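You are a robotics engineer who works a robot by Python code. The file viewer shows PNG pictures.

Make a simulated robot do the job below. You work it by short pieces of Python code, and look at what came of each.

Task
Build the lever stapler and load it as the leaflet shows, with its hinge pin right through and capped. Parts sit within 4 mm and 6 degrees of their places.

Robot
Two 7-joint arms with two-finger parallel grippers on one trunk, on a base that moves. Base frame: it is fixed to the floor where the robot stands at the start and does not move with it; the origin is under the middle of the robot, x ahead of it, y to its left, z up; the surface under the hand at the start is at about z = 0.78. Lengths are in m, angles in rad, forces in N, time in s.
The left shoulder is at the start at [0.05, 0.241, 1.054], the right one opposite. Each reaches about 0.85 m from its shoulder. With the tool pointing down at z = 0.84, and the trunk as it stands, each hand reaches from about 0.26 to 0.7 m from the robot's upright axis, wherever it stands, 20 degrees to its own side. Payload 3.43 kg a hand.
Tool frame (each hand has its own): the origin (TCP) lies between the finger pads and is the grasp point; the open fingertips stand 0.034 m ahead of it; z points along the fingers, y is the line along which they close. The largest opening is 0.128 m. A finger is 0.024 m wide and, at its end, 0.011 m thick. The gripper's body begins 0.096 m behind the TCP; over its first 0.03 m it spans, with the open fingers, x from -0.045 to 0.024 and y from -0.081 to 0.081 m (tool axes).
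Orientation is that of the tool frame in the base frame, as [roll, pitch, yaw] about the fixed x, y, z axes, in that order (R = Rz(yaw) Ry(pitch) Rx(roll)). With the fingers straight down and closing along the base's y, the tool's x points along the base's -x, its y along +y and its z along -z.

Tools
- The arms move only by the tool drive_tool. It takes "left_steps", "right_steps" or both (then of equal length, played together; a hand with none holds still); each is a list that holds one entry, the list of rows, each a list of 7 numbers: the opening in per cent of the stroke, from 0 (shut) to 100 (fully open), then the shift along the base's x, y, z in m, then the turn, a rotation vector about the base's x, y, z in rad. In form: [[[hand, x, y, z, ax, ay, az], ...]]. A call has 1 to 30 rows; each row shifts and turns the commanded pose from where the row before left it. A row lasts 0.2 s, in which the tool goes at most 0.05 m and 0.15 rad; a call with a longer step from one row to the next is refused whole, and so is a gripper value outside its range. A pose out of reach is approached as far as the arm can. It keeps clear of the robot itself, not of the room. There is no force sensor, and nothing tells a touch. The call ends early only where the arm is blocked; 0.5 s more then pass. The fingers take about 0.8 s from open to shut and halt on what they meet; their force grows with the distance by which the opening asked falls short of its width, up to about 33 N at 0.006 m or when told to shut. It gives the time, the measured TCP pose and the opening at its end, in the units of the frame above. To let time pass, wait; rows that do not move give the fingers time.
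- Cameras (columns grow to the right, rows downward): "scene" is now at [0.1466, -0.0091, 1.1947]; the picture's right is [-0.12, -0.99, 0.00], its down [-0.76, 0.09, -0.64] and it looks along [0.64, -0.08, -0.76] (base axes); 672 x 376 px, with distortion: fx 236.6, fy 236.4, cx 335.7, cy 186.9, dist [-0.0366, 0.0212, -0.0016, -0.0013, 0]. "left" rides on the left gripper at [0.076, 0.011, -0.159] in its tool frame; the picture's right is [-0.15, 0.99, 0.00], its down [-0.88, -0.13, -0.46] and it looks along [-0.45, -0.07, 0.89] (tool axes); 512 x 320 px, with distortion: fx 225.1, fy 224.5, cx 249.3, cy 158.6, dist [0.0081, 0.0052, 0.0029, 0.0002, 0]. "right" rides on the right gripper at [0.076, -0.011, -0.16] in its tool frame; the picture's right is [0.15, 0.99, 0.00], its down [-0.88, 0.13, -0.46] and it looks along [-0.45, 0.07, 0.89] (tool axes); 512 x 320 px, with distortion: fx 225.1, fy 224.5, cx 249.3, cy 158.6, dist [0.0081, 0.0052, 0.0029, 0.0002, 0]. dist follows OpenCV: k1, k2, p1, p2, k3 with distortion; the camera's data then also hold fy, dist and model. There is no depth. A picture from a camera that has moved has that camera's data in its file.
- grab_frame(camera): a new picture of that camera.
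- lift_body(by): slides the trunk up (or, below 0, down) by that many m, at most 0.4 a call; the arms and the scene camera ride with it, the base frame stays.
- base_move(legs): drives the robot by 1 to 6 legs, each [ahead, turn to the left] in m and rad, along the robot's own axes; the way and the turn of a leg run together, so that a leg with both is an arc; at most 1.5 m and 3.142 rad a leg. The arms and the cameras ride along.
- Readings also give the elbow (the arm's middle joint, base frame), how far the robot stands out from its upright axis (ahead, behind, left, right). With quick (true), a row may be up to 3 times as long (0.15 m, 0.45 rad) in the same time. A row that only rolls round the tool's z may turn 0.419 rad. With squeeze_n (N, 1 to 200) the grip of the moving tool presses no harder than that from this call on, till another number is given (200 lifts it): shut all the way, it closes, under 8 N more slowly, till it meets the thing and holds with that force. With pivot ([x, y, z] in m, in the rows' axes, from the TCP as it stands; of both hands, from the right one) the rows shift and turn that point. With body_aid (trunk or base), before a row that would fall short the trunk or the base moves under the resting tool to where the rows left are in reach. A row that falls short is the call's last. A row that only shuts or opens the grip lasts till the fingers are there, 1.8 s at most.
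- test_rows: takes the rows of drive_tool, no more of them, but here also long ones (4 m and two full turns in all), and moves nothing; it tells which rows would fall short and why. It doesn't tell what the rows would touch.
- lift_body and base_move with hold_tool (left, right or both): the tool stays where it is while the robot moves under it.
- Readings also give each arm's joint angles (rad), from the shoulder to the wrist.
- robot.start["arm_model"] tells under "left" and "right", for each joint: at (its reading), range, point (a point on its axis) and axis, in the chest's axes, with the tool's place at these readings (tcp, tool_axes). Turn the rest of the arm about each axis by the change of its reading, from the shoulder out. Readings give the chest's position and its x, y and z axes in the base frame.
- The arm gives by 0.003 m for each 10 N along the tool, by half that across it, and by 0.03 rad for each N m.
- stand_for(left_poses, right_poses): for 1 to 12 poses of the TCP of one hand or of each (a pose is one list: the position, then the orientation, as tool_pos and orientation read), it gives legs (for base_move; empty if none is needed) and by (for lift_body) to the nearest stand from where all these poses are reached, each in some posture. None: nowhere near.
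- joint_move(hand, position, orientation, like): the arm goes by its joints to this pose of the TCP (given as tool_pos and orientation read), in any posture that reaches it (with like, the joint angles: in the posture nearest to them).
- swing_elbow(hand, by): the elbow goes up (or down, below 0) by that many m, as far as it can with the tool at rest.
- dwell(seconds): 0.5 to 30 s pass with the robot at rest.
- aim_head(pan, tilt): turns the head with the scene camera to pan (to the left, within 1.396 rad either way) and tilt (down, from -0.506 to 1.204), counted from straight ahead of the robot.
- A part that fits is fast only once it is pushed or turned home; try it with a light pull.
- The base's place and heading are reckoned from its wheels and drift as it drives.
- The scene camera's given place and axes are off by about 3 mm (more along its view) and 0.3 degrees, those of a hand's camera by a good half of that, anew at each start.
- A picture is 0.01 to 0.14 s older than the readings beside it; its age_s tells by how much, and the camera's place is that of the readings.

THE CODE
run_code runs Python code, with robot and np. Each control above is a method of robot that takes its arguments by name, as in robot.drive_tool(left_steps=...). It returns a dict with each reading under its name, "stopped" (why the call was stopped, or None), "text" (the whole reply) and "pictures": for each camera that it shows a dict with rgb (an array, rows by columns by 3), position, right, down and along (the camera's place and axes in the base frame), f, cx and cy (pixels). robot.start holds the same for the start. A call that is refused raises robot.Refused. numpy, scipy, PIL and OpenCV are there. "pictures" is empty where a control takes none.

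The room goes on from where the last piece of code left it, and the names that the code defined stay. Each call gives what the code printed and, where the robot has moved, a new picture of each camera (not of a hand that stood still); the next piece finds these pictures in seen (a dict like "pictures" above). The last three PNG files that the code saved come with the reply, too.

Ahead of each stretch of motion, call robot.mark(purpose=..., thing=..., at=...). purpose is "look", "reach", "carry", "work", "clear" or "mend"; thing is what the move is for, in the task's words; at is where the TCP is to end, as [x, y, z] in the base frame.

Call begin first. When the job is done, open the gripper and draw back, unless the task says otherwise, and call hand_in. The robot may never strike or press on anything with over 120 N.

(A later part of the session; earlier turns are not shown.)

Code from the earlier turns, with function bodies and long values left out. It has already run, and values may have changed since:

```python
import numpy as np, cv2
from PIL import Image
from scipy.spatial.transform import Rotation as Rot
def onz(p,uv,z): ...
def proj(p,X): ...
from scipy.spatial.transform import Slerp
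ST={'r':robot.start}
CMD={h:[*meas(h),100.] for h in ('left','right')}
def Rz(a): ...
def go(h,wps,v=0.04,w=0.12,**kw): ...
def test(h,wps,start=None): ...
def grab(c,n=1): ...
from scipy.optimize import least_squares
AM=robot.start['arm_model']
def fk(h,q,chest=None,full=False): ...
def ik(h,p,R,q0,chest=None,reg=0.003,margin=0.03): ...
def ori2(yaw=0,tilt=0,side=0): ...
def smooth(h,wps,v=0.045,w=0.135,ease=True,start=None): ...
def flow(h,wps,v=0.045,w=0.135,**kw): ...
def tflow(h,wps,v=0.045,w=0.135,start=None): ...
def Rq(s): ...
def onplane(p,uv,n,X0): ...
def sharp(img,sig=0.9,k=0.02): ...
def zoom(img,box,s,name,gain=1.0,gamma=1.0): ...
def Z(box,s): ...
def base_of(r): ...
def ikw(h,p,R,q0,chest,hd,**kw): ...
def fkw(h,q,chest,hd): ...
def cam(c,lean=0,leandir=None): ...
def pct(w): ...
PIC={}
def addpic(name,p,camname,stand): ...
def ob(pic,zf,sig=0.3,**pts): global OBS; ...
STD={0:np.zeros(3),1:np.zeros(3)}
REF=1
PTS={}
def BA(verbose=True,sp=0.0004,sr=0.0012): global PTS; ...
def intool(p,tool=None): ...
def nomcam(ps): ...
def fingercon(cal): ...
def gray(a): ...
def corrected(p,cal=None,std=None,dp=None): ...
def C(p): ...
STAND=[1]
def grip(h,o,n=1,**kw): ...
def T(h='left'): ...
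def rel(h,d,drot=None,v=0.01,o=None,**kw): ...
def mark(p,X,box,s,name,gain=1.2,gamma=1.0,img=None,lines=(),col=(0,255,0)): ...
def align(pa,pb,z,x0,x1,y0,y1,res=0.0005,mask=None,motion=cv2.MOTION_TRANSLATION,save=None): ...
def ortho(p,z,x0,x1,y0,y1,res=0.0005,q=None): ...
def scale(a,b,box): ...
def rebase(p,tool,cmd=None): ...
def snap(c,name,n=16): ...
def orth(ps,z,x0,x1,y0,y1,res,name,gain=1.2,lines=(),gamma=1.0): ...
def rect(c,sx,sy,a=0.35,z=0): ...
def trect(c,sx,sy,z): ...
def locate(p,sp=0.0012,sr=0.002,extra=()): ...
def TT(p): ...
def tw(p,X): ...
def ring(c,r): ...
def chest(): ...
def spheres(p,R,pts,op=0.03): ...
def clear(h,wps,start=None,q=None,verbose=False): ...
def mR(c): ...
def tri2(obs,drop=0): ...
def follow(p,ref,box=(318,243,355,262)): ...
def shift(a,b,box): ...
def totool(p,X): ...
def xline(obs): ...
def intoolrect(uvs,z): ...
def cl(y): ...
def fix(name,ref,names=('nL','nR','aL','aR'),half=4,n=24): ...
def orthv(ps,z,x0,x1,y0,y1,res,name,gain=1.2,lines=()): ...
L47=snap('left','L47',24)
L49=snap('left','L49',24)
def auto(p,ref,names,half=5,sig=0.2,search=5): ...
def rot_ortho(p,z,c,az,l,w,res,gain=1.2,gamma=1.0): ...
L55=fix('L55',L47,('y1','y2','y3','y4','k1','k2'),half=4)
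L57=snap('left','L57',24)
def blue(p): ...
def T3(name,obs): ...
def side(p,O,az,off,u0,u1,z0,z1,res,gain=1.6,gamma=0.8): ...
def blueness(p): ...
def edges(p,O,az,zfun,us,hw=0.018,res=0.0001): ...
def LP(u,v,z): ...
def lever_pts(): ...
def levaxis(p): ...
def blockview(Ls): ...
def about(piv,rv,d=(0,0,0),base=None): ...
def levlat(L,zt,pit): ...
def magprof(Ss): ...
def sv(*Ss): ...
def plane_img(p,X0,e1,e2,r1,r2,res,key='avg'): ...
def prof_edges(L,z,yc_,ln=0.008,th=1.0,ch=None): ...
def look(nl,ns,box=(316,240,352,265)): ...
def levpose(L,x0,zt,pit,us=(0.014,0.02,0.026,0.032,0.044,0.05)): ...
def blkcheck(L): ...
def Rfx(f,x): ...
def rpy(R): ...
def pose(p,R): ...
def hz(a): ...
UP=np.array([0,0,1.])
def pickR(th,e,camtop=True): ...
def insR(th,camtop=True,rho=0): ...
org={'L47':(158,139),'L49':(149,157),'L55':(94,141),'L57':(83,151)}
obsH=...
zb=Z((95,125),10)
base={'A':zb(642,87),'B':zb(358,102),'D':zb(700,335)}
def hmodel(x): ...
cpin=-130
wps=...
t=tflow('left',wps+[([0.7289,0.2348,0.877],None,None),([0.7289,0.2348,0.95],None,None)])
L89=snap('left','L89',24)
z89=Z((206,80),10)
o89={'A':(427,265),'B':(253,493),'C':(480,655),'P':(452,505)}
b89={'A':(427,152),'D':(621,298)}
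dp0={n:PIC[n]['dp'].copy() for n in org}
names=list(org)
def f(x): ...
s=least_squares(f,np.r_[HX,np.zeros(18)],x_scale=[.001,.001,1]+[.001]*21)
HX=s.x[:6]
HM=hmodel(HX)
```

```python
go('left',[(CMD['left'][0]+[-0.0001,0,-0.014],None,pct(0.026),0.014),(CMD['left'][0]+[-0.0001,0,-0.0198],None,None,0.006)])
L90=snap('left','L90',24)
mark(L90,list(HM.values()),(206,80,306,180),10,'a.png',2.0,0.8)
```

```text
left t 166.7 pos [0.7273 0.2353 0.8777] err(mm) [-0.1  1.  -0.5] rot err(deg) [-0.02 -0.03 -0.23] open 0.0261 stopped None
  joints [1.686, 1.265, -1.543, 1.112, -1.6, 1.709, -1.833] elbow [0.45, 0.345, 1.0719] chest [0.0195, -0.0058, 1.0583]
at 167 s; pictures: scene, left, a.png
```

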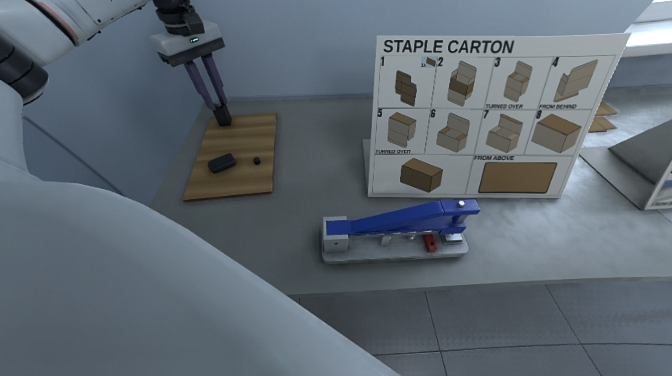

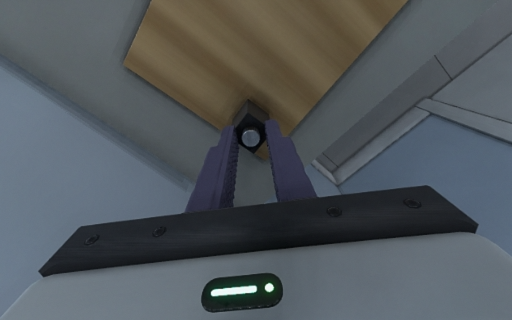

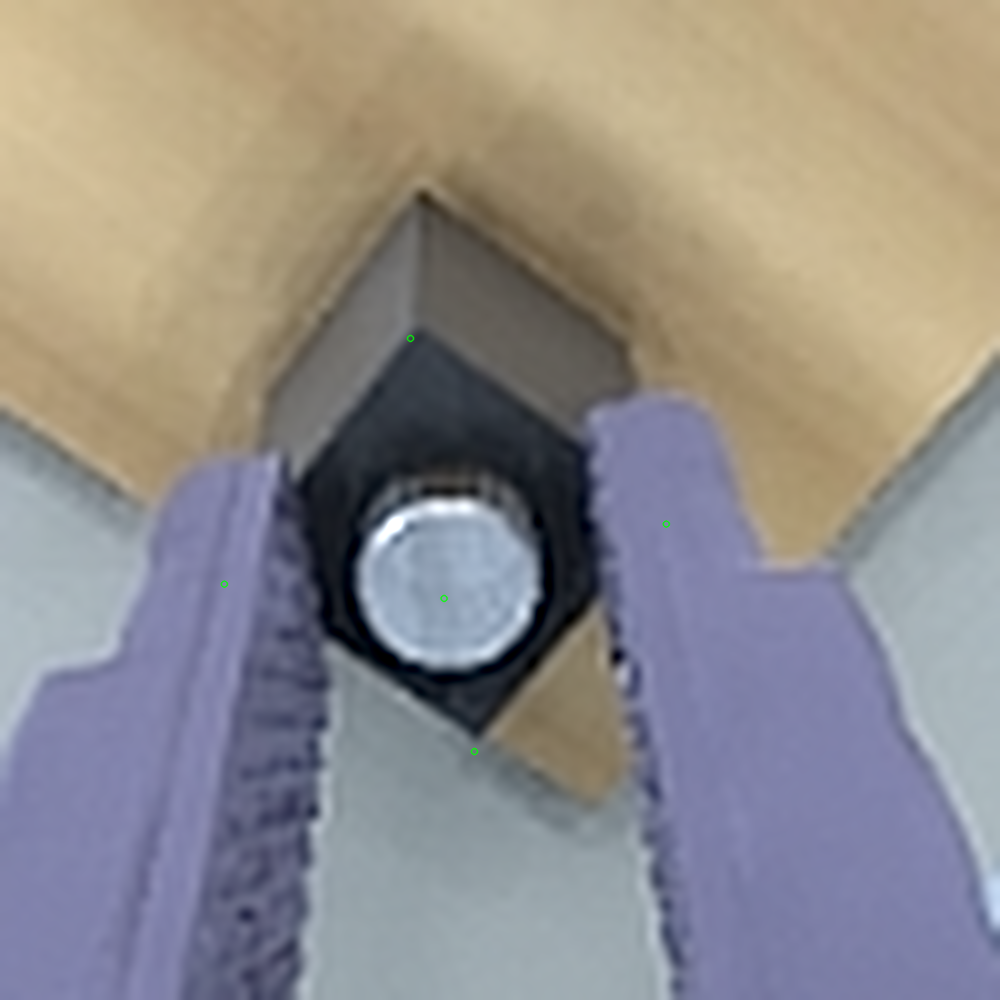

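```python
PTS['hAb']=np.r_[HM['A'][:2],0.7855]
PTS['bc1']=onz(C(L89),(131.3,61.5),0.7855); PTS['bc2']=onz(C(L89),z89(585,735),0.7855)
ob('L90',z89,hA=(421,327),hC=(479,741),pinh=(449,584),hAb=(421,188)); auto(L90,L89,('bc1',),half=8); locate(L90)
print(totool(L90,[HM['P'],HM['A']]))
```

```text
L90 dp [ 0.81 -0.15  1.86] [-0.06 -0.06  0.05] res [[-0.29, -0.03], [0.17, -0.28], [0.22, 0.09], [0.17, 0.31], [-0.13, 0.01]]
  true TCP [0.7283 0.2346 0.8795] cmd [0.7274 0.2343 0.8782] t2 [0.7272 0.2343 0.878 ]
[[-0.0006 -0.0003  0.0277]
 [ 0.0204 -0.0001  0.0386]]
at 167 s; pictures: none, as the robot has not moved
```

```python
rel('left',[0.0002,0.0001,-0.002],o=pct(0.022),squeeze_n=200)
grip('left',0,squeeze_n=200)
L91=snap('left','L91',24); auto(L91,L90,('bc1','hAb'),half=7); locate(L91)
mark(L91,list(HM.values()),(206,80,306,180),10,'a.png',2.0,0.8)
print(totool(L91,[HM['P'],HM['A']]))
st=[CMD['left'][0]+[0,0,0.07],CMD['left'][1],0]
Rins=Rfx([np.cos(np.radians(0.35)),np.sin(np.radians(0.35)),0],UP)
ch,hd=chest()
for back in (0.28,0.34,0.40):
    ch2=ch-back*hz(np.degrees(hd)); q=ST['r']['left_joint angles']
    p0=st[0]-back*hz(np.degrees(hd))
    wq=[([0.30,0.15,0.92],Slerp([0,1],Rot.from_matrix([st[1],Rins]))(0.6).as_matrix(),None),([0.215,-0.061,0.835],Rins,None),([0.29,-0.061,0.833],Rins,None)]
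    print('back',back)
    for i,(p,R,o,_) in enumerate(smooth('left',wq,start=[p0,st[1],0])):
        q,e1,e2=ikw('left',p,R,q,ch2,hd,margin=0.02); pts=fkw('left',q,ch2,hd)[2]
        if i%4==0 or i>19: print(i,np.round(p,3),np.round(q,2),round(e1,4),'elbow',np.round(pts[3],2),'wrist',np.round(pts[5],2),'r',round(np.linalg.norm((pts[5]-ch2)[:2]),2))
```

```text
left t 167.3 pos [0.7278 0.2353 0.8777] err(mm) [0.2 0.9 1.5] rot err(deg) [-0.02 -0.03 -0.23] open 0.0223 stopped None
  joints [1.686, 1.262, -1.541, 1.107, -1.602, 1.71, -1.834] elbow [0.4489, 0.3422, 1.0734] chest [0.0189, -0.0066, 1.0577]
left t 168.1 pos [0.7276 0.2352 0.8777] err(mm) [0.  0.8 1.5] rot err(deg) [-0.02 -0.03 -0.23] open 0.0147 stopped None
  joints [1.686, 1.262, -1.541, 1.108, -1.602, 1.71, -1.834] elbow [0.4489, 0.3422, 1.0734] chest [0.0189, -0.0065, 1.0577]
L91 dp [0.41 0.25 2.32] [-0.06 -0.03  0.11] res [[-0.16, 0.14], [0.17, -0.11]]
  true TCP [0.7282 0.2351 0.8789] cmd [0.7276 0.2344 0.8762] t2 [0.7274 0.2343 0.878 ]
[[-0.0004 -0.0007  0.0271]
 [ 0.0206 -0.0005  0.038 ]]
back 0.28
0 [0.483 0.38  0.946] [ 1.82  1.27 -1.48  1.15 -1.6   1.85 -1.74] 0.0 elbow [0.21 0.5  1.09] wrist [0.48 0.39 1.18] r 0.73
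4 [0.408 0.305 0.941] [ 1.79  1.63 -1.47  1.84 -1.45  1.45 -1.04] 0.0 elbow [0.14 0.58 1.06] wrist [0.35 0.39 1.15] r 0.61
8 [0.343 0.22  0.931] [ 1.77  1.8  -1.59  2.41 -1.88  1.   -0.17] 0.0 elbow [0.09 0.6  1.05] wrist [0.22 0.33 1.09] r 0.47
12 [0.287 0.123 0.914] [ 1.42  1.09 -1.56  2.49 -2.75  1.58  1.04] 0.05 elbow [0.24 0.45 1.03] wrist [0.14 0.17 1.03] r 0.35
16 [ 0.232 -0.014  0.86 ] [ 1.89 -0.18 -2.43  2.13 -2.34  1.99  2.6 ] 0.0 elbow [0.17 0.1  1.14] wrist [0.   0.04 0.89] r 0.24
20 [ 0.268 -0.061  0.833] [ 1.73 -0.36 -2.55  1.62 -2.2   1.95  2.74] 0.0 elbow [0.13 0.06 1.09] wrist [ 0.03 -0.06  0.83] r 0.32
21 [ 0.29  -0.061  0.833] [ 1.72 -0.3  -2.55  1.6  -2.27  1.93  2.7 ] 0.0 elbow [0.15 0.07 1.08] wrist [ 0.05 -0.06  0.83] r 0.34
back 0.34
0 [0.437 0.411 0.946] [ 1.82  1.25 -1.48  1.12 -1.61  1.85 -1.75] 0.0 elbow [0.17 0.53 1.09] wrist [0.43 0.42 1.18] r 0.73
4 [0.385 0.321 0.941] [ 1.76  1.53 -1.46  1.73 -1.46  1.43 -1.05] 0.0 elbow [0.11 0.59 1.07] wrist [0.32 0.4  1.15] r 0.63
8 [0.336 0.226 0.931] [ 1.69  1.63 -1.55  2.25 -1.91  0.98 -0.14] 0.0 elbow [0.09 0.61 1.06] wrist [0.21 0.34 1.09] r 0.5
12 [0.288 0.122 0.914] [ 2.05  1.07 -2.28  2.49 -2.84  1.32  1.33] 0.0021 elbow [0.18 0.49 1.12] wrist [0.1  0.22 1.02] r 0.37
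16 [ 0.233 -0.015  0.86 ] [ 1.7   0.08 -2.27  1.97 -2.72  1.98  2.21] 0.0 elbow [0.18 0.19 1.09] wrist [0.   0.04 0.89] r 0.31
20 [ 0.268 -0.061  0.833] [ 1.64 -0.25 -2.48  1.42 -2.42  1.89  2.53] 0.0 elbow [0.11 0.12 1.06] wrist [ 0.03 -0.06  0.83] r 0.38
21 [ 0.29  -0.061  0.833] [ 1.64 -0.23 -2.5   1.39 -2.44  1.83  2.52] 0.0 elbow [0.12 0.12 1.06] wrist [ 0.05 -0.06  0.83] r 0.4
back 0.4
0 [0.392 0.442 0.946] [ 1.82  1.23 -1.49  1.1  -1.61  1.84 -1.75] 0.0 elbow [0.12 0.56 1.09] wrist [0.39 0.45 1.18] r 0.74
4 [0.362 0.337 0.941] [ 1.74  1.43 -1.45  1.62 -1.47  1.41 -1.07] 0.0 elbow [0.08 0.61 1.07] wrist [0.3  0.42 1.15] r 0.65
8 [0.328 0.231 0.931] [ 1.63  1.48 -1.51  2.09 -1.92  0.96 -0.15] 0.0 elbow [0.07 0.62 1.06] wrist [0.2  0.35 1.09] r 0.53
12 [0.289 0.121 0.914] [ 1.69  1.07 -1.88  2.27 -2.84  1.24  1.13] 0.0005 elbow [0.15 0.52 1.07] wrist [0.1  0.22 1.01] r 0.41
16 [ 0.234 -0.016  0.86 ] [ 1.69  0.11 -2.26  1.78 -2.77  1.8   2.1 ] 0.0 elbow [0.13 0.23 1.08] wrist [0.01 0.04 0.89] r 0.37
20 [ 0.268 -0.061  0.833] [ 1.45 -0.12 -2.23  1.16 -2.79  1.81  2.23] 0.0 elbow [0.08 0.18 1.01] wrist [ 0.03 -0.06  0.83] r 0.44
21 [ 0.29  -0.061  0.833] [ 1.45 -0.11 -2.24  1.11 -2.8   1.75  2.22] 0.0 elbow [0.09 0.18 1.01] wrist [ 0.05 -0.06  0.83] r 0.46
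at 168 s; pictures: scene, left, a.png
```

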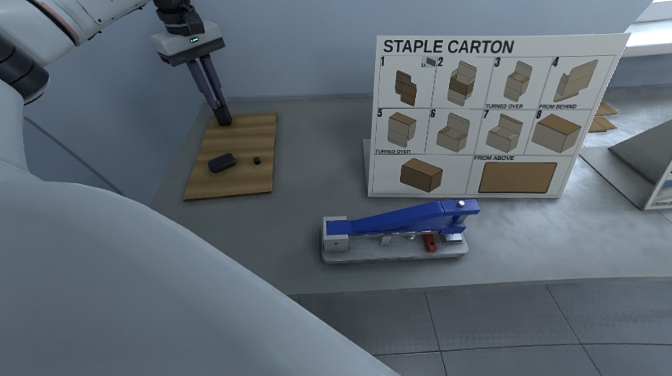

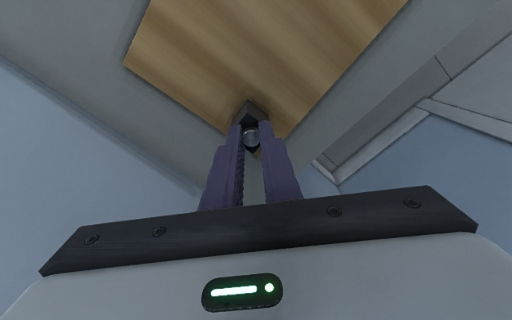

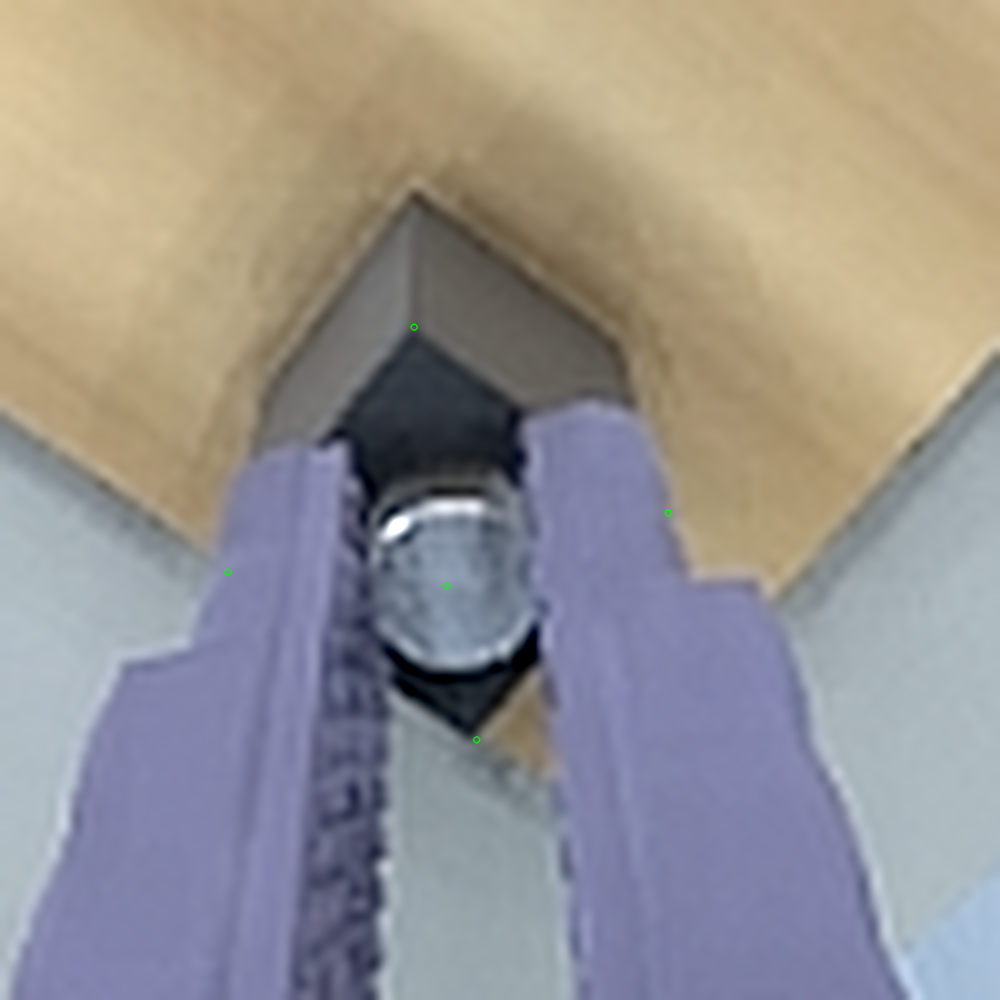

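```python
robot.mark(purpose='carry',thing='hinge pin',at=[0.289,-0.061,0.832])
go('left',[(CMD['left'][0]+[0,0,0.012],None,None,0.006),(CMD['left'][0]+[0,0,0.078],None,None,0.017)])
L92=snap('left','L92',24)
mark(L92,list(HM.values()),(206,70,306,170),10,'a.png',2.0,0.8)
rg=np.array(AM['left']['range']); mid=rg.mean(1); half=(rg[:,1]-rg[:,0])/2
def best(p,R,ch,hd,seeds):
    Rb=Rz(np.degrees(hd)); pl=Rb.T@(np.array(p)-ch); Rl=Rb.T@R; out=[]
    for q0 in seeds:
        def f(q):
            pp,RR=fk('left',q,np.zeros(3)); return np.r_[pp-pl,0.2*Rot.from_matrix(RR@Rl.T).as_rotvec(),0.004*((q-mid)/half)**3]
        s=least_squares(f,np.clip(q0,rg[:,0]+0.02,rg[:,1]-0.02),bounds=(rg[:,0]+0.01,rg[:,1]-0.01)); e=np.linalg.norm(s.fun[:6])
        if e<0.002: out.append((np.min(half-np.abs(s.x-mid)),s.x))
    return max(out,key=lambda a:a[0]) if out else (-1,np.zeros(7))
seeds=[[1.5,0.2,-1.8,1.5,-2.2,1.5,1.8],[1.2,0.3,-1.2,1.5,0.5,-1.3,-1.0]]
def stand(L,turn):
    ch,hd=chest(); m=hd+np.radians(turn)/2; c=L*(np.sinc(np.radians(turn)/2/np.pi)); return ch-c*hz(np.degrees(m)),hd+np.radians(turn)
for L_,turn in ((0.34,0),(0.42,0),(0.5,0),(0.36,-20),(0.45,-20),(0.34,20),(0.40,20),(0.30,45),(0.36,45)):
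    c2,h2=stand(L_,turn); a=best([0.225,-0.061,0.833],Rins,c2,h2,seeds); b=best([0.29,-0.061,0.833],Rins,c2,h2,[a[1]])
    print(L_,turn,np.round(c2[:2],2),round(np.degrees(h2)),round(a[0],2),np.round(a[1],2),round(b[0],2),np.round(b[1],2))
```

```text
left t 169.7 pos [0.7279 0.2356 0.9536] err(mm) [ 0.3  1.2 -0.6] rot err(deg) [ 0.02 -0.06 -0.23] open 0.0147 stopped None
  joints [1.927, 1.194, -1.627, 1.009, -1.607, 1.873, -1.871] elbow [0.4553, 0.3294, 1.104] chest [0.02, -0.0059, 1.0547]
0.34 0 [-0.26  0.18] -34 0.26 [ 0.41 -0.14 -0.95  1.47 -1.32 -1.6  -1.81] 0.34 [ 0.53 -0.06 -0.91  1.39 -1.18 -1.53 -1.76]
0.42 0 [-0.33  0.23] -34 0.26 [ 0.69 -0.14 -1.03  1.16 -1.06 -1.59 -1.65] 0.32 [ 0.83 -0.08 -1.08  1.01 -0.89 -1.5  -1.55]
0.5 0 [-0.39  0.27] -34 0.16 [ 1.02 -0.24 -1.31  0.64 -0.65 -1.47 -1.37] -1 [0. 0. 0. 0. 0. 0. 0.]
0.36 -20 [-0.24  0.24] -54 0.29 [ 0.3  -0.11 -0.68  1.55 -1.49 -1.65 -1.86] 0.38 [ 0.36 -0.02 -0.59  1.53 -1.38 -1.56 -1.84]
0.45 -20 [-0.3  0.3] -54 0.32 [ 0.58 -0.08 -0.68  1.22 -1.28 -1.62 -1.73] 0.41 [ 0.66  0.   -0.65  1.14 -1.18 -1.53 -1.68]
0.34 20 [-0.29  0.13] -14 0.2 [ 0.57 -0.2  -1.23  1.35 -1.09 -1.52 -1.72] 0.24 [ 0.76 -0.17 -1.26  1.19 -0.9  -1.46 -1.6 ]
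0.4 20 [-0.34  0.16] -14 0.16 [ 0.79 -0.24 -1.32  1.09 -0.87 -1.49 -1.56] 0.14 [ 0.96 -0.26 -1.39  0.85 -0.7  -1.36 -1.42]
0.3 45 [-0.27  0.05] 11 0.12 [ 0.53 -0.28 -1.43  1.4  -1.04 -1.32 -1.73] 0.07 [ 0.74 -0.33 -1.46  1.18 -0.87 -1.26 -1.59]
0.36 45 [-0.32  0.06] 11 0.04 [ 0.72 -0.36 -1.47  1.16 -0.88 -1.28 -1.59] -1 [0. 0. 0. 0. 0. 0. 0.]
at 170 s; pictures: scene, left, a.png
```

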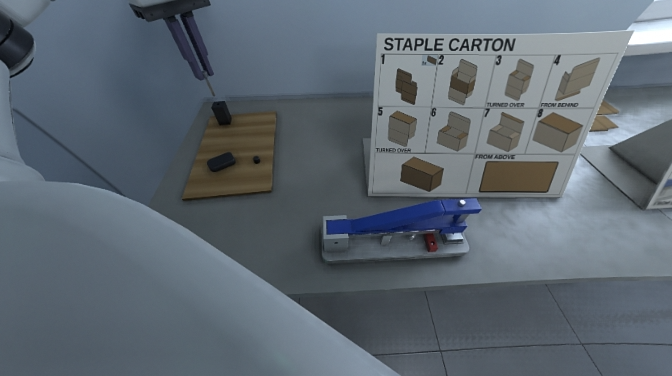

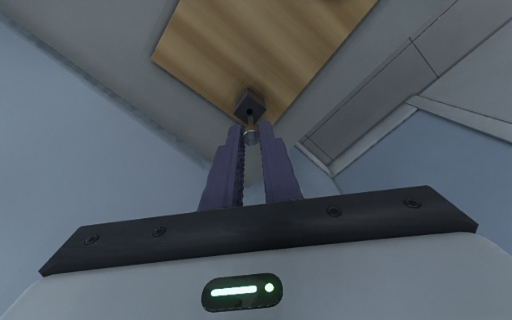

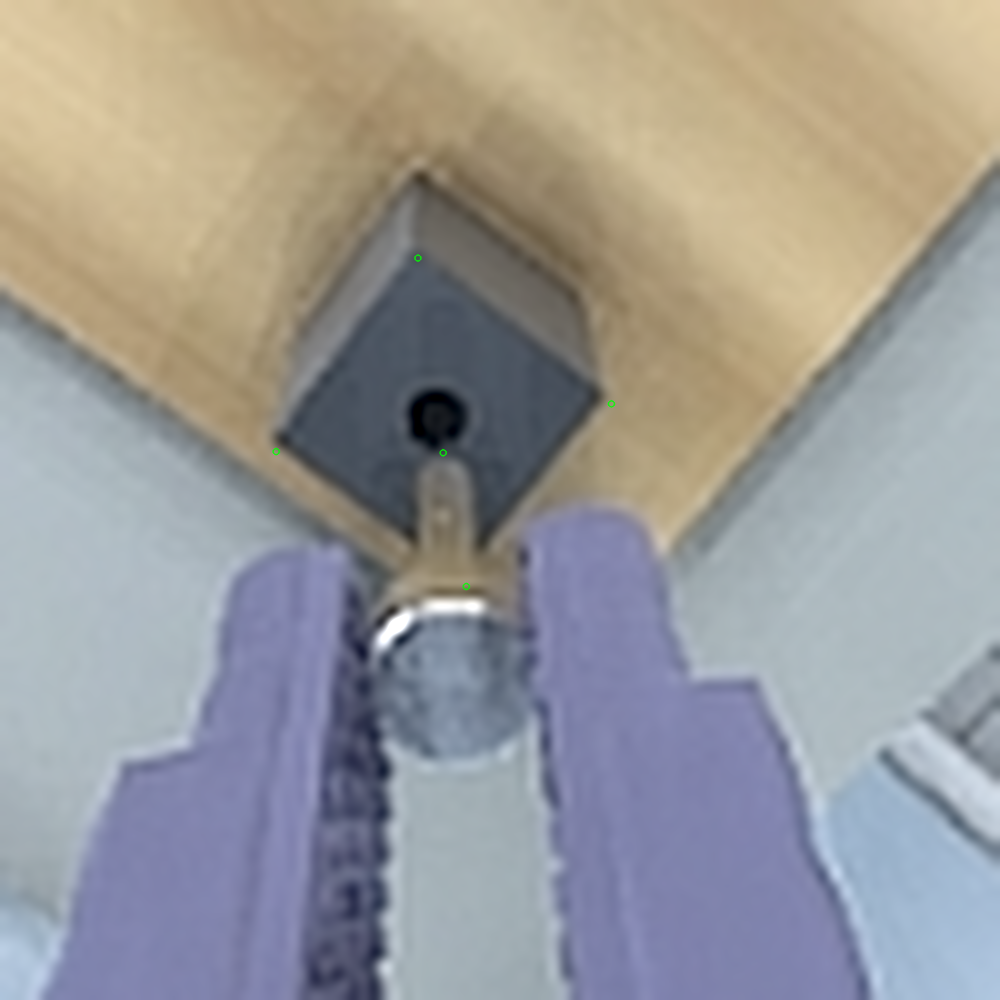

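```python
print(ST['r']['text'])
print(STAND,STD,REF)
print({k:np.round(v,4).tolist() for k,v in PTS.items()})
S=snap('scene','S39',16)
zoom(S['avg'],(0,0,672,376),2,'a.png')
L=snap('left','L93',16)
zoom(L['avg'],(0,0,512,320),2.5,'b.png')
```

```text
t: 169.7
left_tool_pos: [0.7279, 0.2356, 0.9536]
left_orientation: [-3.141, 0.001, -2.273]
left_opening: 0.0147
left_joint angles: [1.927, 1.194, -1.627, 1.009, -1.607, 1.873, -1.871]
left_elbow: [0.4553, 0.3294, 1.104]
right_tool_pos: [0.0426, -0.5078, 0.9498]
right_orientation: [3.141, -0.178, -0.329]
right_opening: 0.128
right_joint angles: [0.508, 2.267, -0.401, 2.25, -0.977, 1.185, 0.035]
right_elbow: [-0.2739, -0.3892, 1.2331]
left joints allow a turn about the tool's z of: [1.047, -4.887]
trunk travel left (down, up): [-0.227, 0.174]
robot x, y, heading: [0.0184, -0.0048, -0.592]
stands out: [0.519, 0.28, 0.643, 0.555]
chest position: [0.02, -0.0059, 1.0547]
chest axes: [[0.8286, -0.5598, -0.0001], [0.5598, 0.8286, 0.0001], [0.0, -0.0001, 1.0]]
head pan, tilt: [0.548, 0.901]
[1] {0: array([-0.0004,  0.0001, -0.0003]), 1: array([0., 0., 0.])} 1
{'pegN': [0.3246, -0.231, 0.805], 'pegF': [0.3688, -0.2311, 0.8044], 'post': [0.3466, -0.1991, 0.8107], 'blk_bn': [0.324, -0.0415, 0.8463], 'blk_bf': [0.3667, -0.0411, 0.846], 'blk_fn': [0.3245, -0.0816, 0.8466], 'blk_ff': [0.367, -0.0812, 0.8467], 'holeN': [0.3228, -0.0611, 0.8341], 'red1': [0.5058, 0.1751, 0.8005], 'red2': [0.5074, 0.2189, 0.8005], 'b_nl': [0.4622, 0.2637, 0.7819], 'b_nr': [0.4747, 0.0735, 0.7855], 'cap': [0.5633, 0.1175, 0.7978], 'an1': [0.7022, 0.1348, 0.797], 'an2': [0.7146, 0.1084, 0.7973], 'an3': [0.7451, 0.123, 0.7977], 'an4': [0.7318, 0.1494, 0.7983], 'hb': [0.7141, 0.2183, 0.7879], 'hb2': [0.7087, 0.2452, 0.7915], 'y1': [0.6091, 0.2158, 0.8037], 'y2':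 [0.6127, 0.1942, 0.8036], 'y3': [0.6254, 0.1963, 0.8037], 'y4': [0.6216, 0.2183, 0.8037], 's1a': [0.5151, 0.1483, 0.7993], 's1b': [0.4921, 0.0921, 0.799], 's1c': [0.5041, 0.0876, 0.7988], 's1d': [0.527, 0.1433, 0.7998], 'spr': [0.7337, 0.1894, 0.809], 's2a': [0.6503, 0.2026, 0.7992], 's2b': [0.6626, 0.1993, 0.7995], 'holeF': [0.3676, -0.0635, 0.8327], 'pinh': [0.729, 0.2349, 0.8518], 's2c': [0.6778, 0.2585, 0.7997], 's2d': [0.6656, 0.2617, 0.8], 'rF': [0.369, -0.2298, 0.8101], 'rN': [0.325, -0.2301, 0.81], 'k1': [0.619, 0.162, 0.8025], 'k2': [0.6313, 0.1638, 0.803], 'k3': [0.6297, 0.1704, 0.8036], 'k4': [0.6176, 0.1683, 0.8036], 'kf': [0.6314, 0.1641, 0.7873], 'nL': [0.3553, -0.2796, 0.8387], 'nR': [0.3382, -0.2794, 0.8391], 'aL': [0.3644, -0.2885, 0.8066], 'aR': [0.3306, -0.2887, 0.8072], 'aL2': [0.3645, -0.2586, 0.8071], 'aR2': [0.3303, -0.2584, 0.8064], 'lfc': [0.451, -0.1358, 0.782], 'lrm': [0.5492, -0.0601, 0.8018], 'lrp': [0.5481, -0.0347, 0.8018], 'lhm': [0.5875, -0.0555, 0.8025], 'lhp': [0.5876, -0.0356, 0.8025], 'fpc': [0.6436, -0.1483, 0.783], 'hA': [0.7154, 0.2189, 0.8409], 'hB': [0.745, 0.2213, 0.8409], 'hC': [0.7426, 0.2509, 0.8409], 'hD': [0.713, 0.2485, 0.8409], 'hAb': [0.7154, 0.2189, 0.7855], 'bc1': [0.7745, 0.097, 0.7855], 'bc2': [0.7598, 0.2863, 0.7855]}
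at 170 s; pictures: a.png, b.png
```

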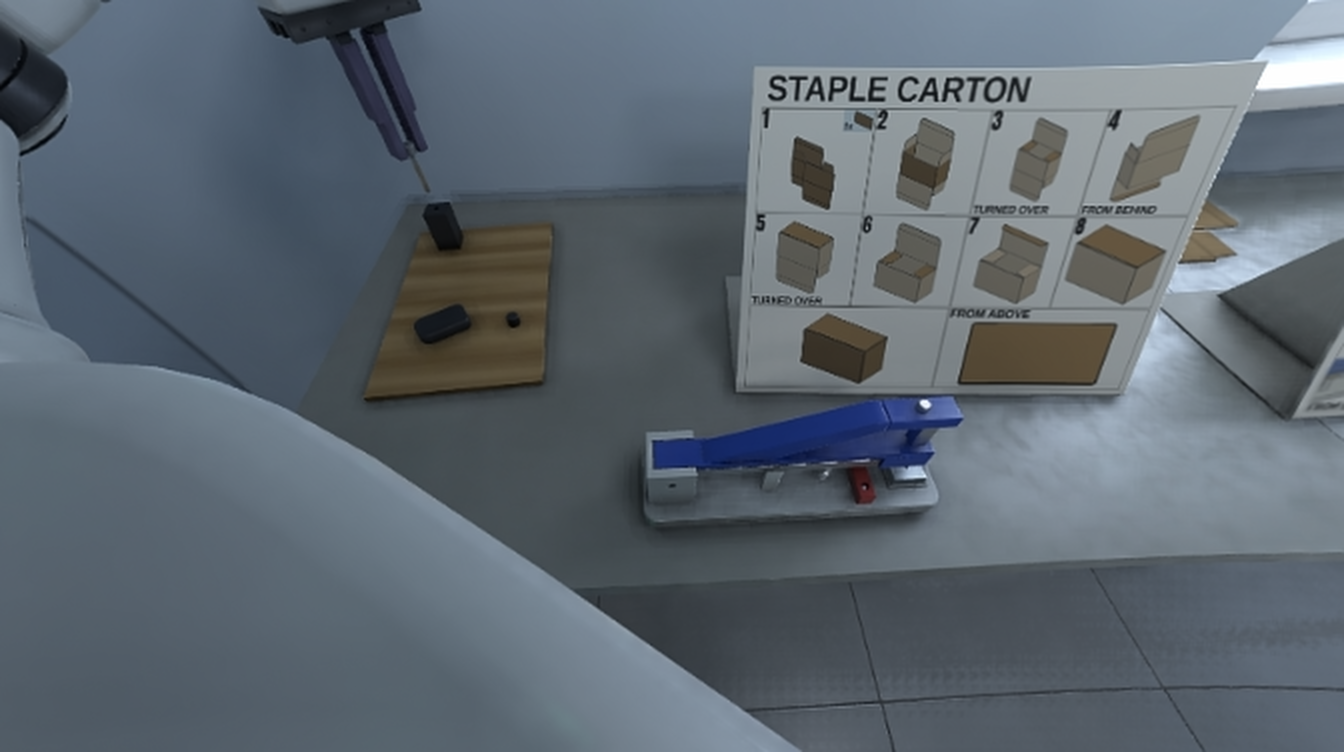

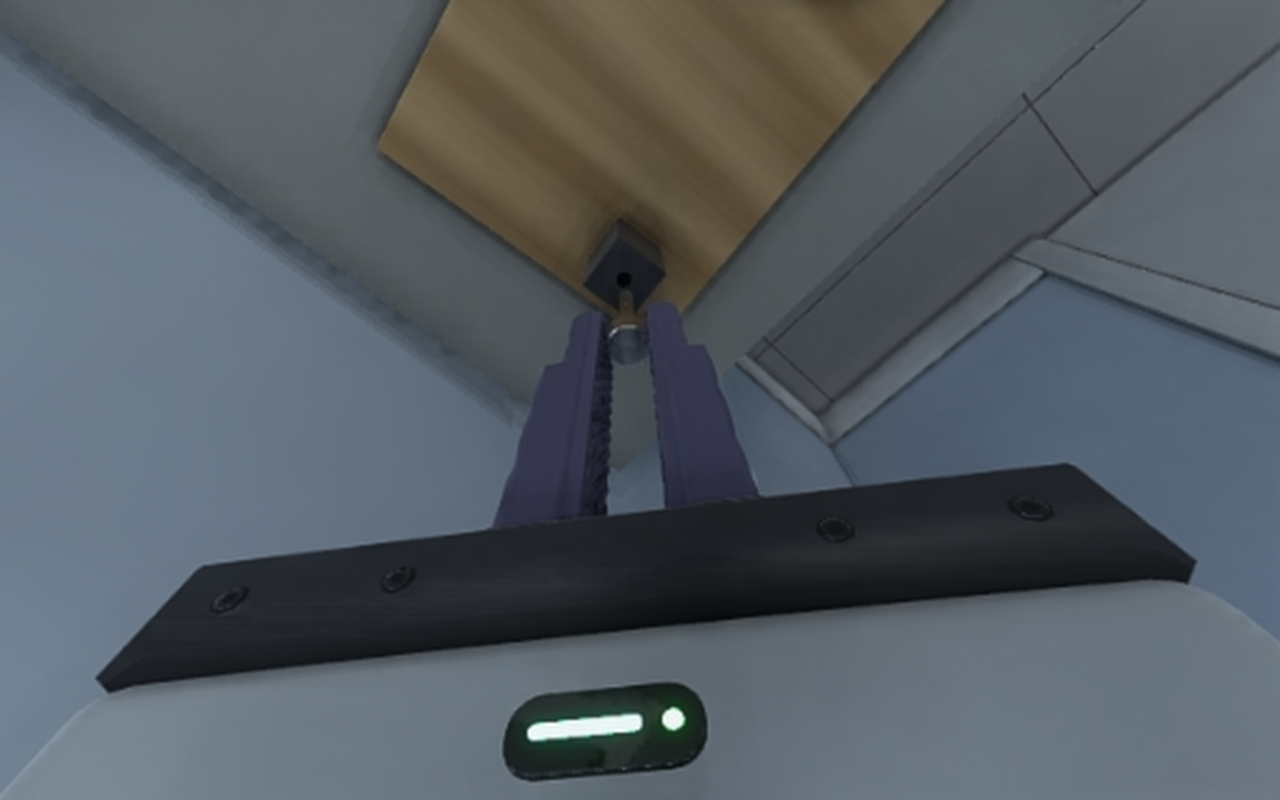

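```python
Rr=snap('right','R20',8)
zoom(Rr['avg'],(0,0,512,320),2,'a.png')
print(Rr['position'],Rr['along'],Rr['right'])
print(list(PIC.keys()))
qc=np.array(ST['r']['left_joint angles'])
seedsF=[np.array([0.55,-0.1,-0.85,1.35,-1.3,-1.6,-1.8]),np.array([0.5,0.2,-0.5,1.2,-1.5,-1.0,-1.5])]
seedsU=[np.array([1.5,-0.2,-2.3,1.3,-2.6,1.85,2.4]),np.array([0.8,0.1,-1.0,1.2,1.5,1.5,1.2]),qc]
for L_ in (0.36,0.42,0.5):
  for tn in (-20,-10,0,10,20,34):
    ch,hd=stand(L_,tn); o=[]
    for sd in (seedsF,seedsU):
        a=best((0.22,-0.0612,0.833),Rins,ch,hd,sd); b=best((0.29,-0.0612,0.833),Rins,ch,hd,[a[1]])
        o.append((round(a[0],2),round(b[0],2),np.round(a[1],2).tolist()))
    print(L_,tn,np.round(ch[:2],2),o)
```

```text
[ 0.0903 -0.5117  1.12  ] [-0.2931  0.0283 -0.9557] [-0.1825 -0.9828  0.0268]
['S2', 'L1', 'R0', 'R1', 'S3', 'L2', 'L3', 'L4', 'L4g', 'L5', 'L6', 'S4', 'L7', 'L8', 'L9', 'L10', 'L11', 'S5', 'L12', 'L13', 'L14', 'L15', 'S6', 'L16', 'S7', 'L17', 'S8', 'L18', 'L19', 'L20', 'L21', 'L22', 'S9', 'L23', 'S10', 'L24', 'L25', 'L26', 'L27', 'L28', 'S11', 'L29', 'L30', 'L31', 'L32', 'S12', 'L33', 'S13', 'L34', 'S14', 'L35', 'S15', 'L36', 'S16', 'L37', 'S17', 'L38', 'L39', 'L40', 'L41', 'L42', 'L43', 'L44', 'L45', 'S18', 'L46', 'S19', 'L47', 'L48', 'L49', 'L50', 'L51', 'L52', 'L53', 'L54', 'S20', 'L55', 'L56', 'L57', 'L58', 'L59', 'L60', 'L61', 'L62', 'L63', 'S21', 'L64', 'L65', 'L66', 'L67', 'S22', 'L68', 'S23', 'L69', 'L70', 'S24', 'L71', 'S25', 'L72', 'S26', 'L73', 'S27', 'L74', 'S28', 'L75', 'S29', 'L76', 'S30', 'L77', 'S31', 'L78', 'S32', 'L79', 'L80', 'L81', 'L82', 'L83', 'S33', 'L84', 'S34', 'L85', 'S35', 'L86', 'S36', 'L87', 'S37', 'L88', 'S38', 'L89', 'L90', 'L91', 'L92', 'S39', 'L93', 'R20']
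0.36 -20 [-0.24  0.24] [(np.float64(0.28), np.float64(0.38), [0.3, -0.12, -0.69, 1.55, -1.5, -1.66, -1.86]), (np.float64(0.28), np.float64(0.38), [0.3, -0.12, -0.69, 1.55, -1.5, -1.66, -1.86])]
0.36 -10 [-0.26  0.22] [(np.float64(0.27), np.float64(0.37), [0.38, -0.13, -0.82, 1.48, -1.39, -1.63, -1.83]), (np.float64(0.27), np.float64(0.37), [0.38, -0.13, -0.82, 1.48, -1.39, -1.63, -1.83])]
0.36 0 [-0.28  0.19] [(np.float64(0.26), np.float64(0.34), [0.47, -0.14, -0.96, 1.41, -1.27, -1.6, -1.78]), (np.float64(0.26), np.float64(0.34), [0.47, -0.14, -0.96, 1.41, -1.27, -1.6, -1.78])]
0.36 10 [-0.29  0.17] [(np.float64(0.23), np.float64(0.29), [0.55, -0.17, -1.11, 1.34, -1.14, -1.57, -1.73]), (np.float64(0.23), np.float64(0.29), [0.55, -0.17, -1.11, 1.34, -1.14, -1.57, -1.73])]
0.36 20 [-0.31  0.14] [(np.float64(0.19), np.float64(0.21), [0.63, -0.21, -1.25, 1.28, -1.03, -1.52, -1.68]), (np.float64(0.19), np.float64(0.21), [0.63, -0.21, -1.25, 1.28, -1.03, -1.52, -1.68])]
0.36 34 [-0.32  0.1 ] [(np.float64(0.11), np.float64(0.07), [0.7, -0.29, -1.4, 1.21, -0.92, -1.4, -1.62]), (np.float64(0.11), np.float64(0.07), [0.7, -0.29, -1.4, 1.21, -0.92, -1.4, -1.62])]
0.42 -20 [-0.28  0.28] [(np.float64(0.3), np.float64(0.4), [0.48, -0.1, -0.67, 1.35, -1.36, -1.64, -1.78]), (np.float64(0.3), np.float64(0.4), [0.48, -0.1, -0.67, 1.35, -1.36, -1.64, -1.78])]
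0.42 -10 [-0.31  0.26] [(np.float64(0.29), np.float64(0.38), [0.58, -0.11, -0.84, 1.25, -1.22, -1.62, -1.73]), (np.float64(0.29), np.float64(0.38), [0.58, -0.12, -0.84, 1.25, -1.22, -1.62, -1.73])]
0.42 0 [-0.33  0.23] [(np.float64(0.26), np.float64(0.32), [0.68, -0.14, -1.03, 1.17, -1.07, -1.59, -1.66]), (np.float64(0.26), np.float64(0.32), [0.68, -0.14, -1.03, 1.17, -1.07, -1.59, -1.66])]
0.42 10 [-0.35  0.2 ] [(np.float64(0.2), np.float64(0.22), [0.78, -0.2, -1.21, 1.08, -0.91, -1.55, -1.58]), (np.float64(0.2), np.float64(0.22), [0.78, -0.2, -1.21, 1.08, -0.91, -1.55, -1.58])]
0.42 20 [-0.36  0.16] [(np.float64(0.13), np.float64(0.08), [0.85, -0.27, -1.35, 1.0, -0.81, -1.47, -1.51]), (np.float64(0.13), np.float64(0.08), [0.85, -0.27, -1.35, 1.0, -0.81, -1.47, -1.51])]
0.42 34 [-0.38  0.11] [(np.float64(0.01), -1, [0.88, -0.39, -1.46, 0.91, -0.76, -1.31, -1.46]), (np.float64(0.01), -1, [0.88, -0.39, -1.46, 0.91, -0.76, -1.31, -1.46])]
0.5 -20 [-0.34  0.34] [(np.float64(0.32), np.float64(0.41), [0.76, -0.08, -0.77, 0.97, -1.12, -1.61, -1.6]), (np.float64(0.32), np.float64(0.41), [0.76, -0.08, -0.77, 0.97, -1.12, -1.61, -1.6])]
0.5 -10 [-0.37  0.31] [(np.float64(0.27), np.float64(0.29), [0.9, -0.13, -1.06, 0.82, -0.86, -1.58, -1.49]), (np.float64(0.27), np.float64(0.29), [0.9, -0.13, -1.06, 0.82, -0.87, -1.58, -1.49])]
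0.5 0 [-0.39  0.27] [(np.float64(0.16), -1, [1.02, -0.24, -1.3, 0.66, -0.66, -1.49, -1.38]), (np.float64(0.16), -1, [1.02, -0.24, -1.3, 0.66, -0.66, -1.49, -1.38])]
0.5 10 [-0.42  0.24] [(np.float64(0.01), -1, [1.06, -0.39, -1.42, 0.47, -0.59, -1.33, -1.3]), (np.float64(0.01), -1, [1.06, -0.39, -1.42, 0.47, -0.59, -1.33, -1.3])]
0.5 20 [-0.43  0.2 ] [(-1, -1, [0.0, 0.0, 0.0, 0.0, 0.0, 0.0, 0.0]), (-1, -1, [0.0, 0.0, 0.0, 0.0, 0.0, 0.0, 0.0])]
0.5 34 [-0.45  0.14] [(-1, -1, [0.0, 0.0, 0.0, 0.0, 0.0, 0.0, 0.0]), (-1, -1, [0.0, 0.0, 0.0, 0.0, 0.0, 0.0, 0.0])]
at 170 s; pictures: a.png
```

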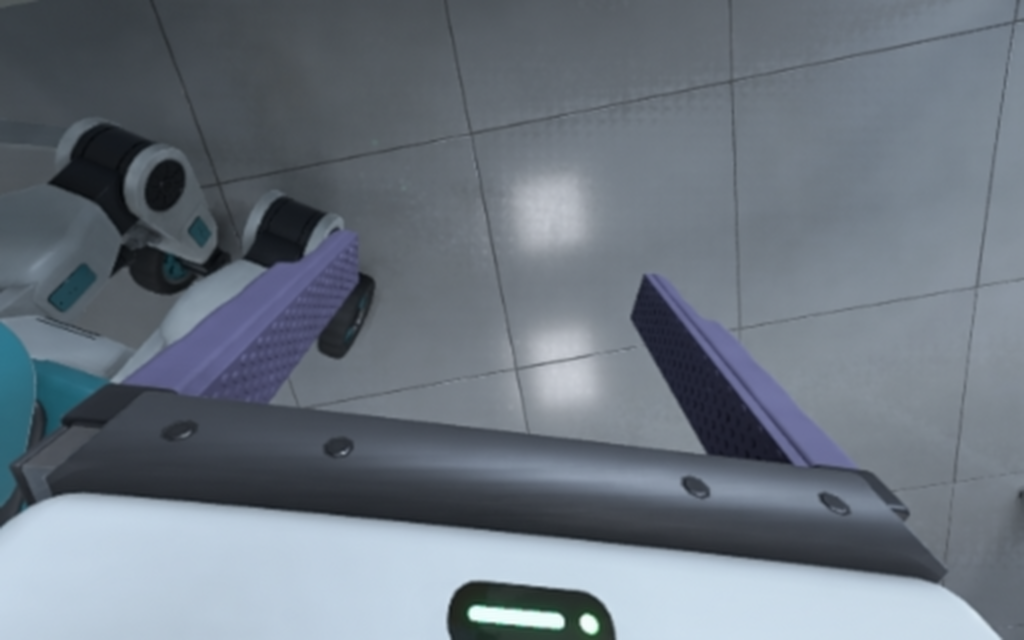

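```python
L=PIC['L93']
for uv in [(830,410),(1020,262),(770,345),(1040,240),(1280,310),(1025,97),(1140,5),(1097,192)]:
    print(uv,np.round(onz(C(L),(uv[0]/2.5,uv[1]/2.5),0.0),3),np.round(onz(C(L),(uv[0]/2.5,uv[1]/2.5),0.78),3))
# pictures of the start
for k,p in robot.start['pictures'].items(): print(k,p['position'],p['along'])
ims=[robot.start['pictures'][k]['rgb'] for k in ('left','right')]
Image.fromarray(np.hstack(ims)).save('a.png')
Image.fromarray(robot.start['pictures']['scene']['rgb']).resize((1344,752)).save('b.png')
names=['L2','L4','L9','L29','L39','L47','L55','L58','L89']
t=[cv2.resize(np.clip(PIC[n]['avg']*1.3,0,255).astype(np.uint8),(512,320)) for n in names]
Image.fromarray(np.vstack([np.hstack(t[i:i+3]) for i in (0,3,6)])).save('c.png')
```

```text
(830, 410) [0.821 0.938 0.   ] [0.717 0.41  0.78 ]
(1020, 262) [0.36  0.954 0.   ] [0.578 0.415 0.78 ]
(770, 345) [0.805 0.718 0.   ] [0.712 0.344 0.78 ]
(1040, 240) [0.312 0.944 0.   ] [0.563 0.412 0.78 ]
(1280, 310) [0.073 1.43  0.   ] [0.492 0.558 0.78 ]
(1025, 97) [0.2   0.699 0.   ] [0.53  0.338 0.78 ]
(1140, 5) [0.012 0.717 0.   ] [0.473 0.344 0.78 ]
(1097, 192) [0.197 0.941 0.   ] [0.529 0.411 0.78 ]
scene [ 0.1466 -0.0091  1.1947] [ 0.6399 -0.0762 -0.7647]
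right [ 0.2068 -0.1222  1.2383] [ 0.4513  0.0679 -0.8898]
left [0.2579 0.1758 1.1995] [ 0.4509 -0.0656 -0.8901]
at 170 s; pictures: a.png, b.png, c.png
```

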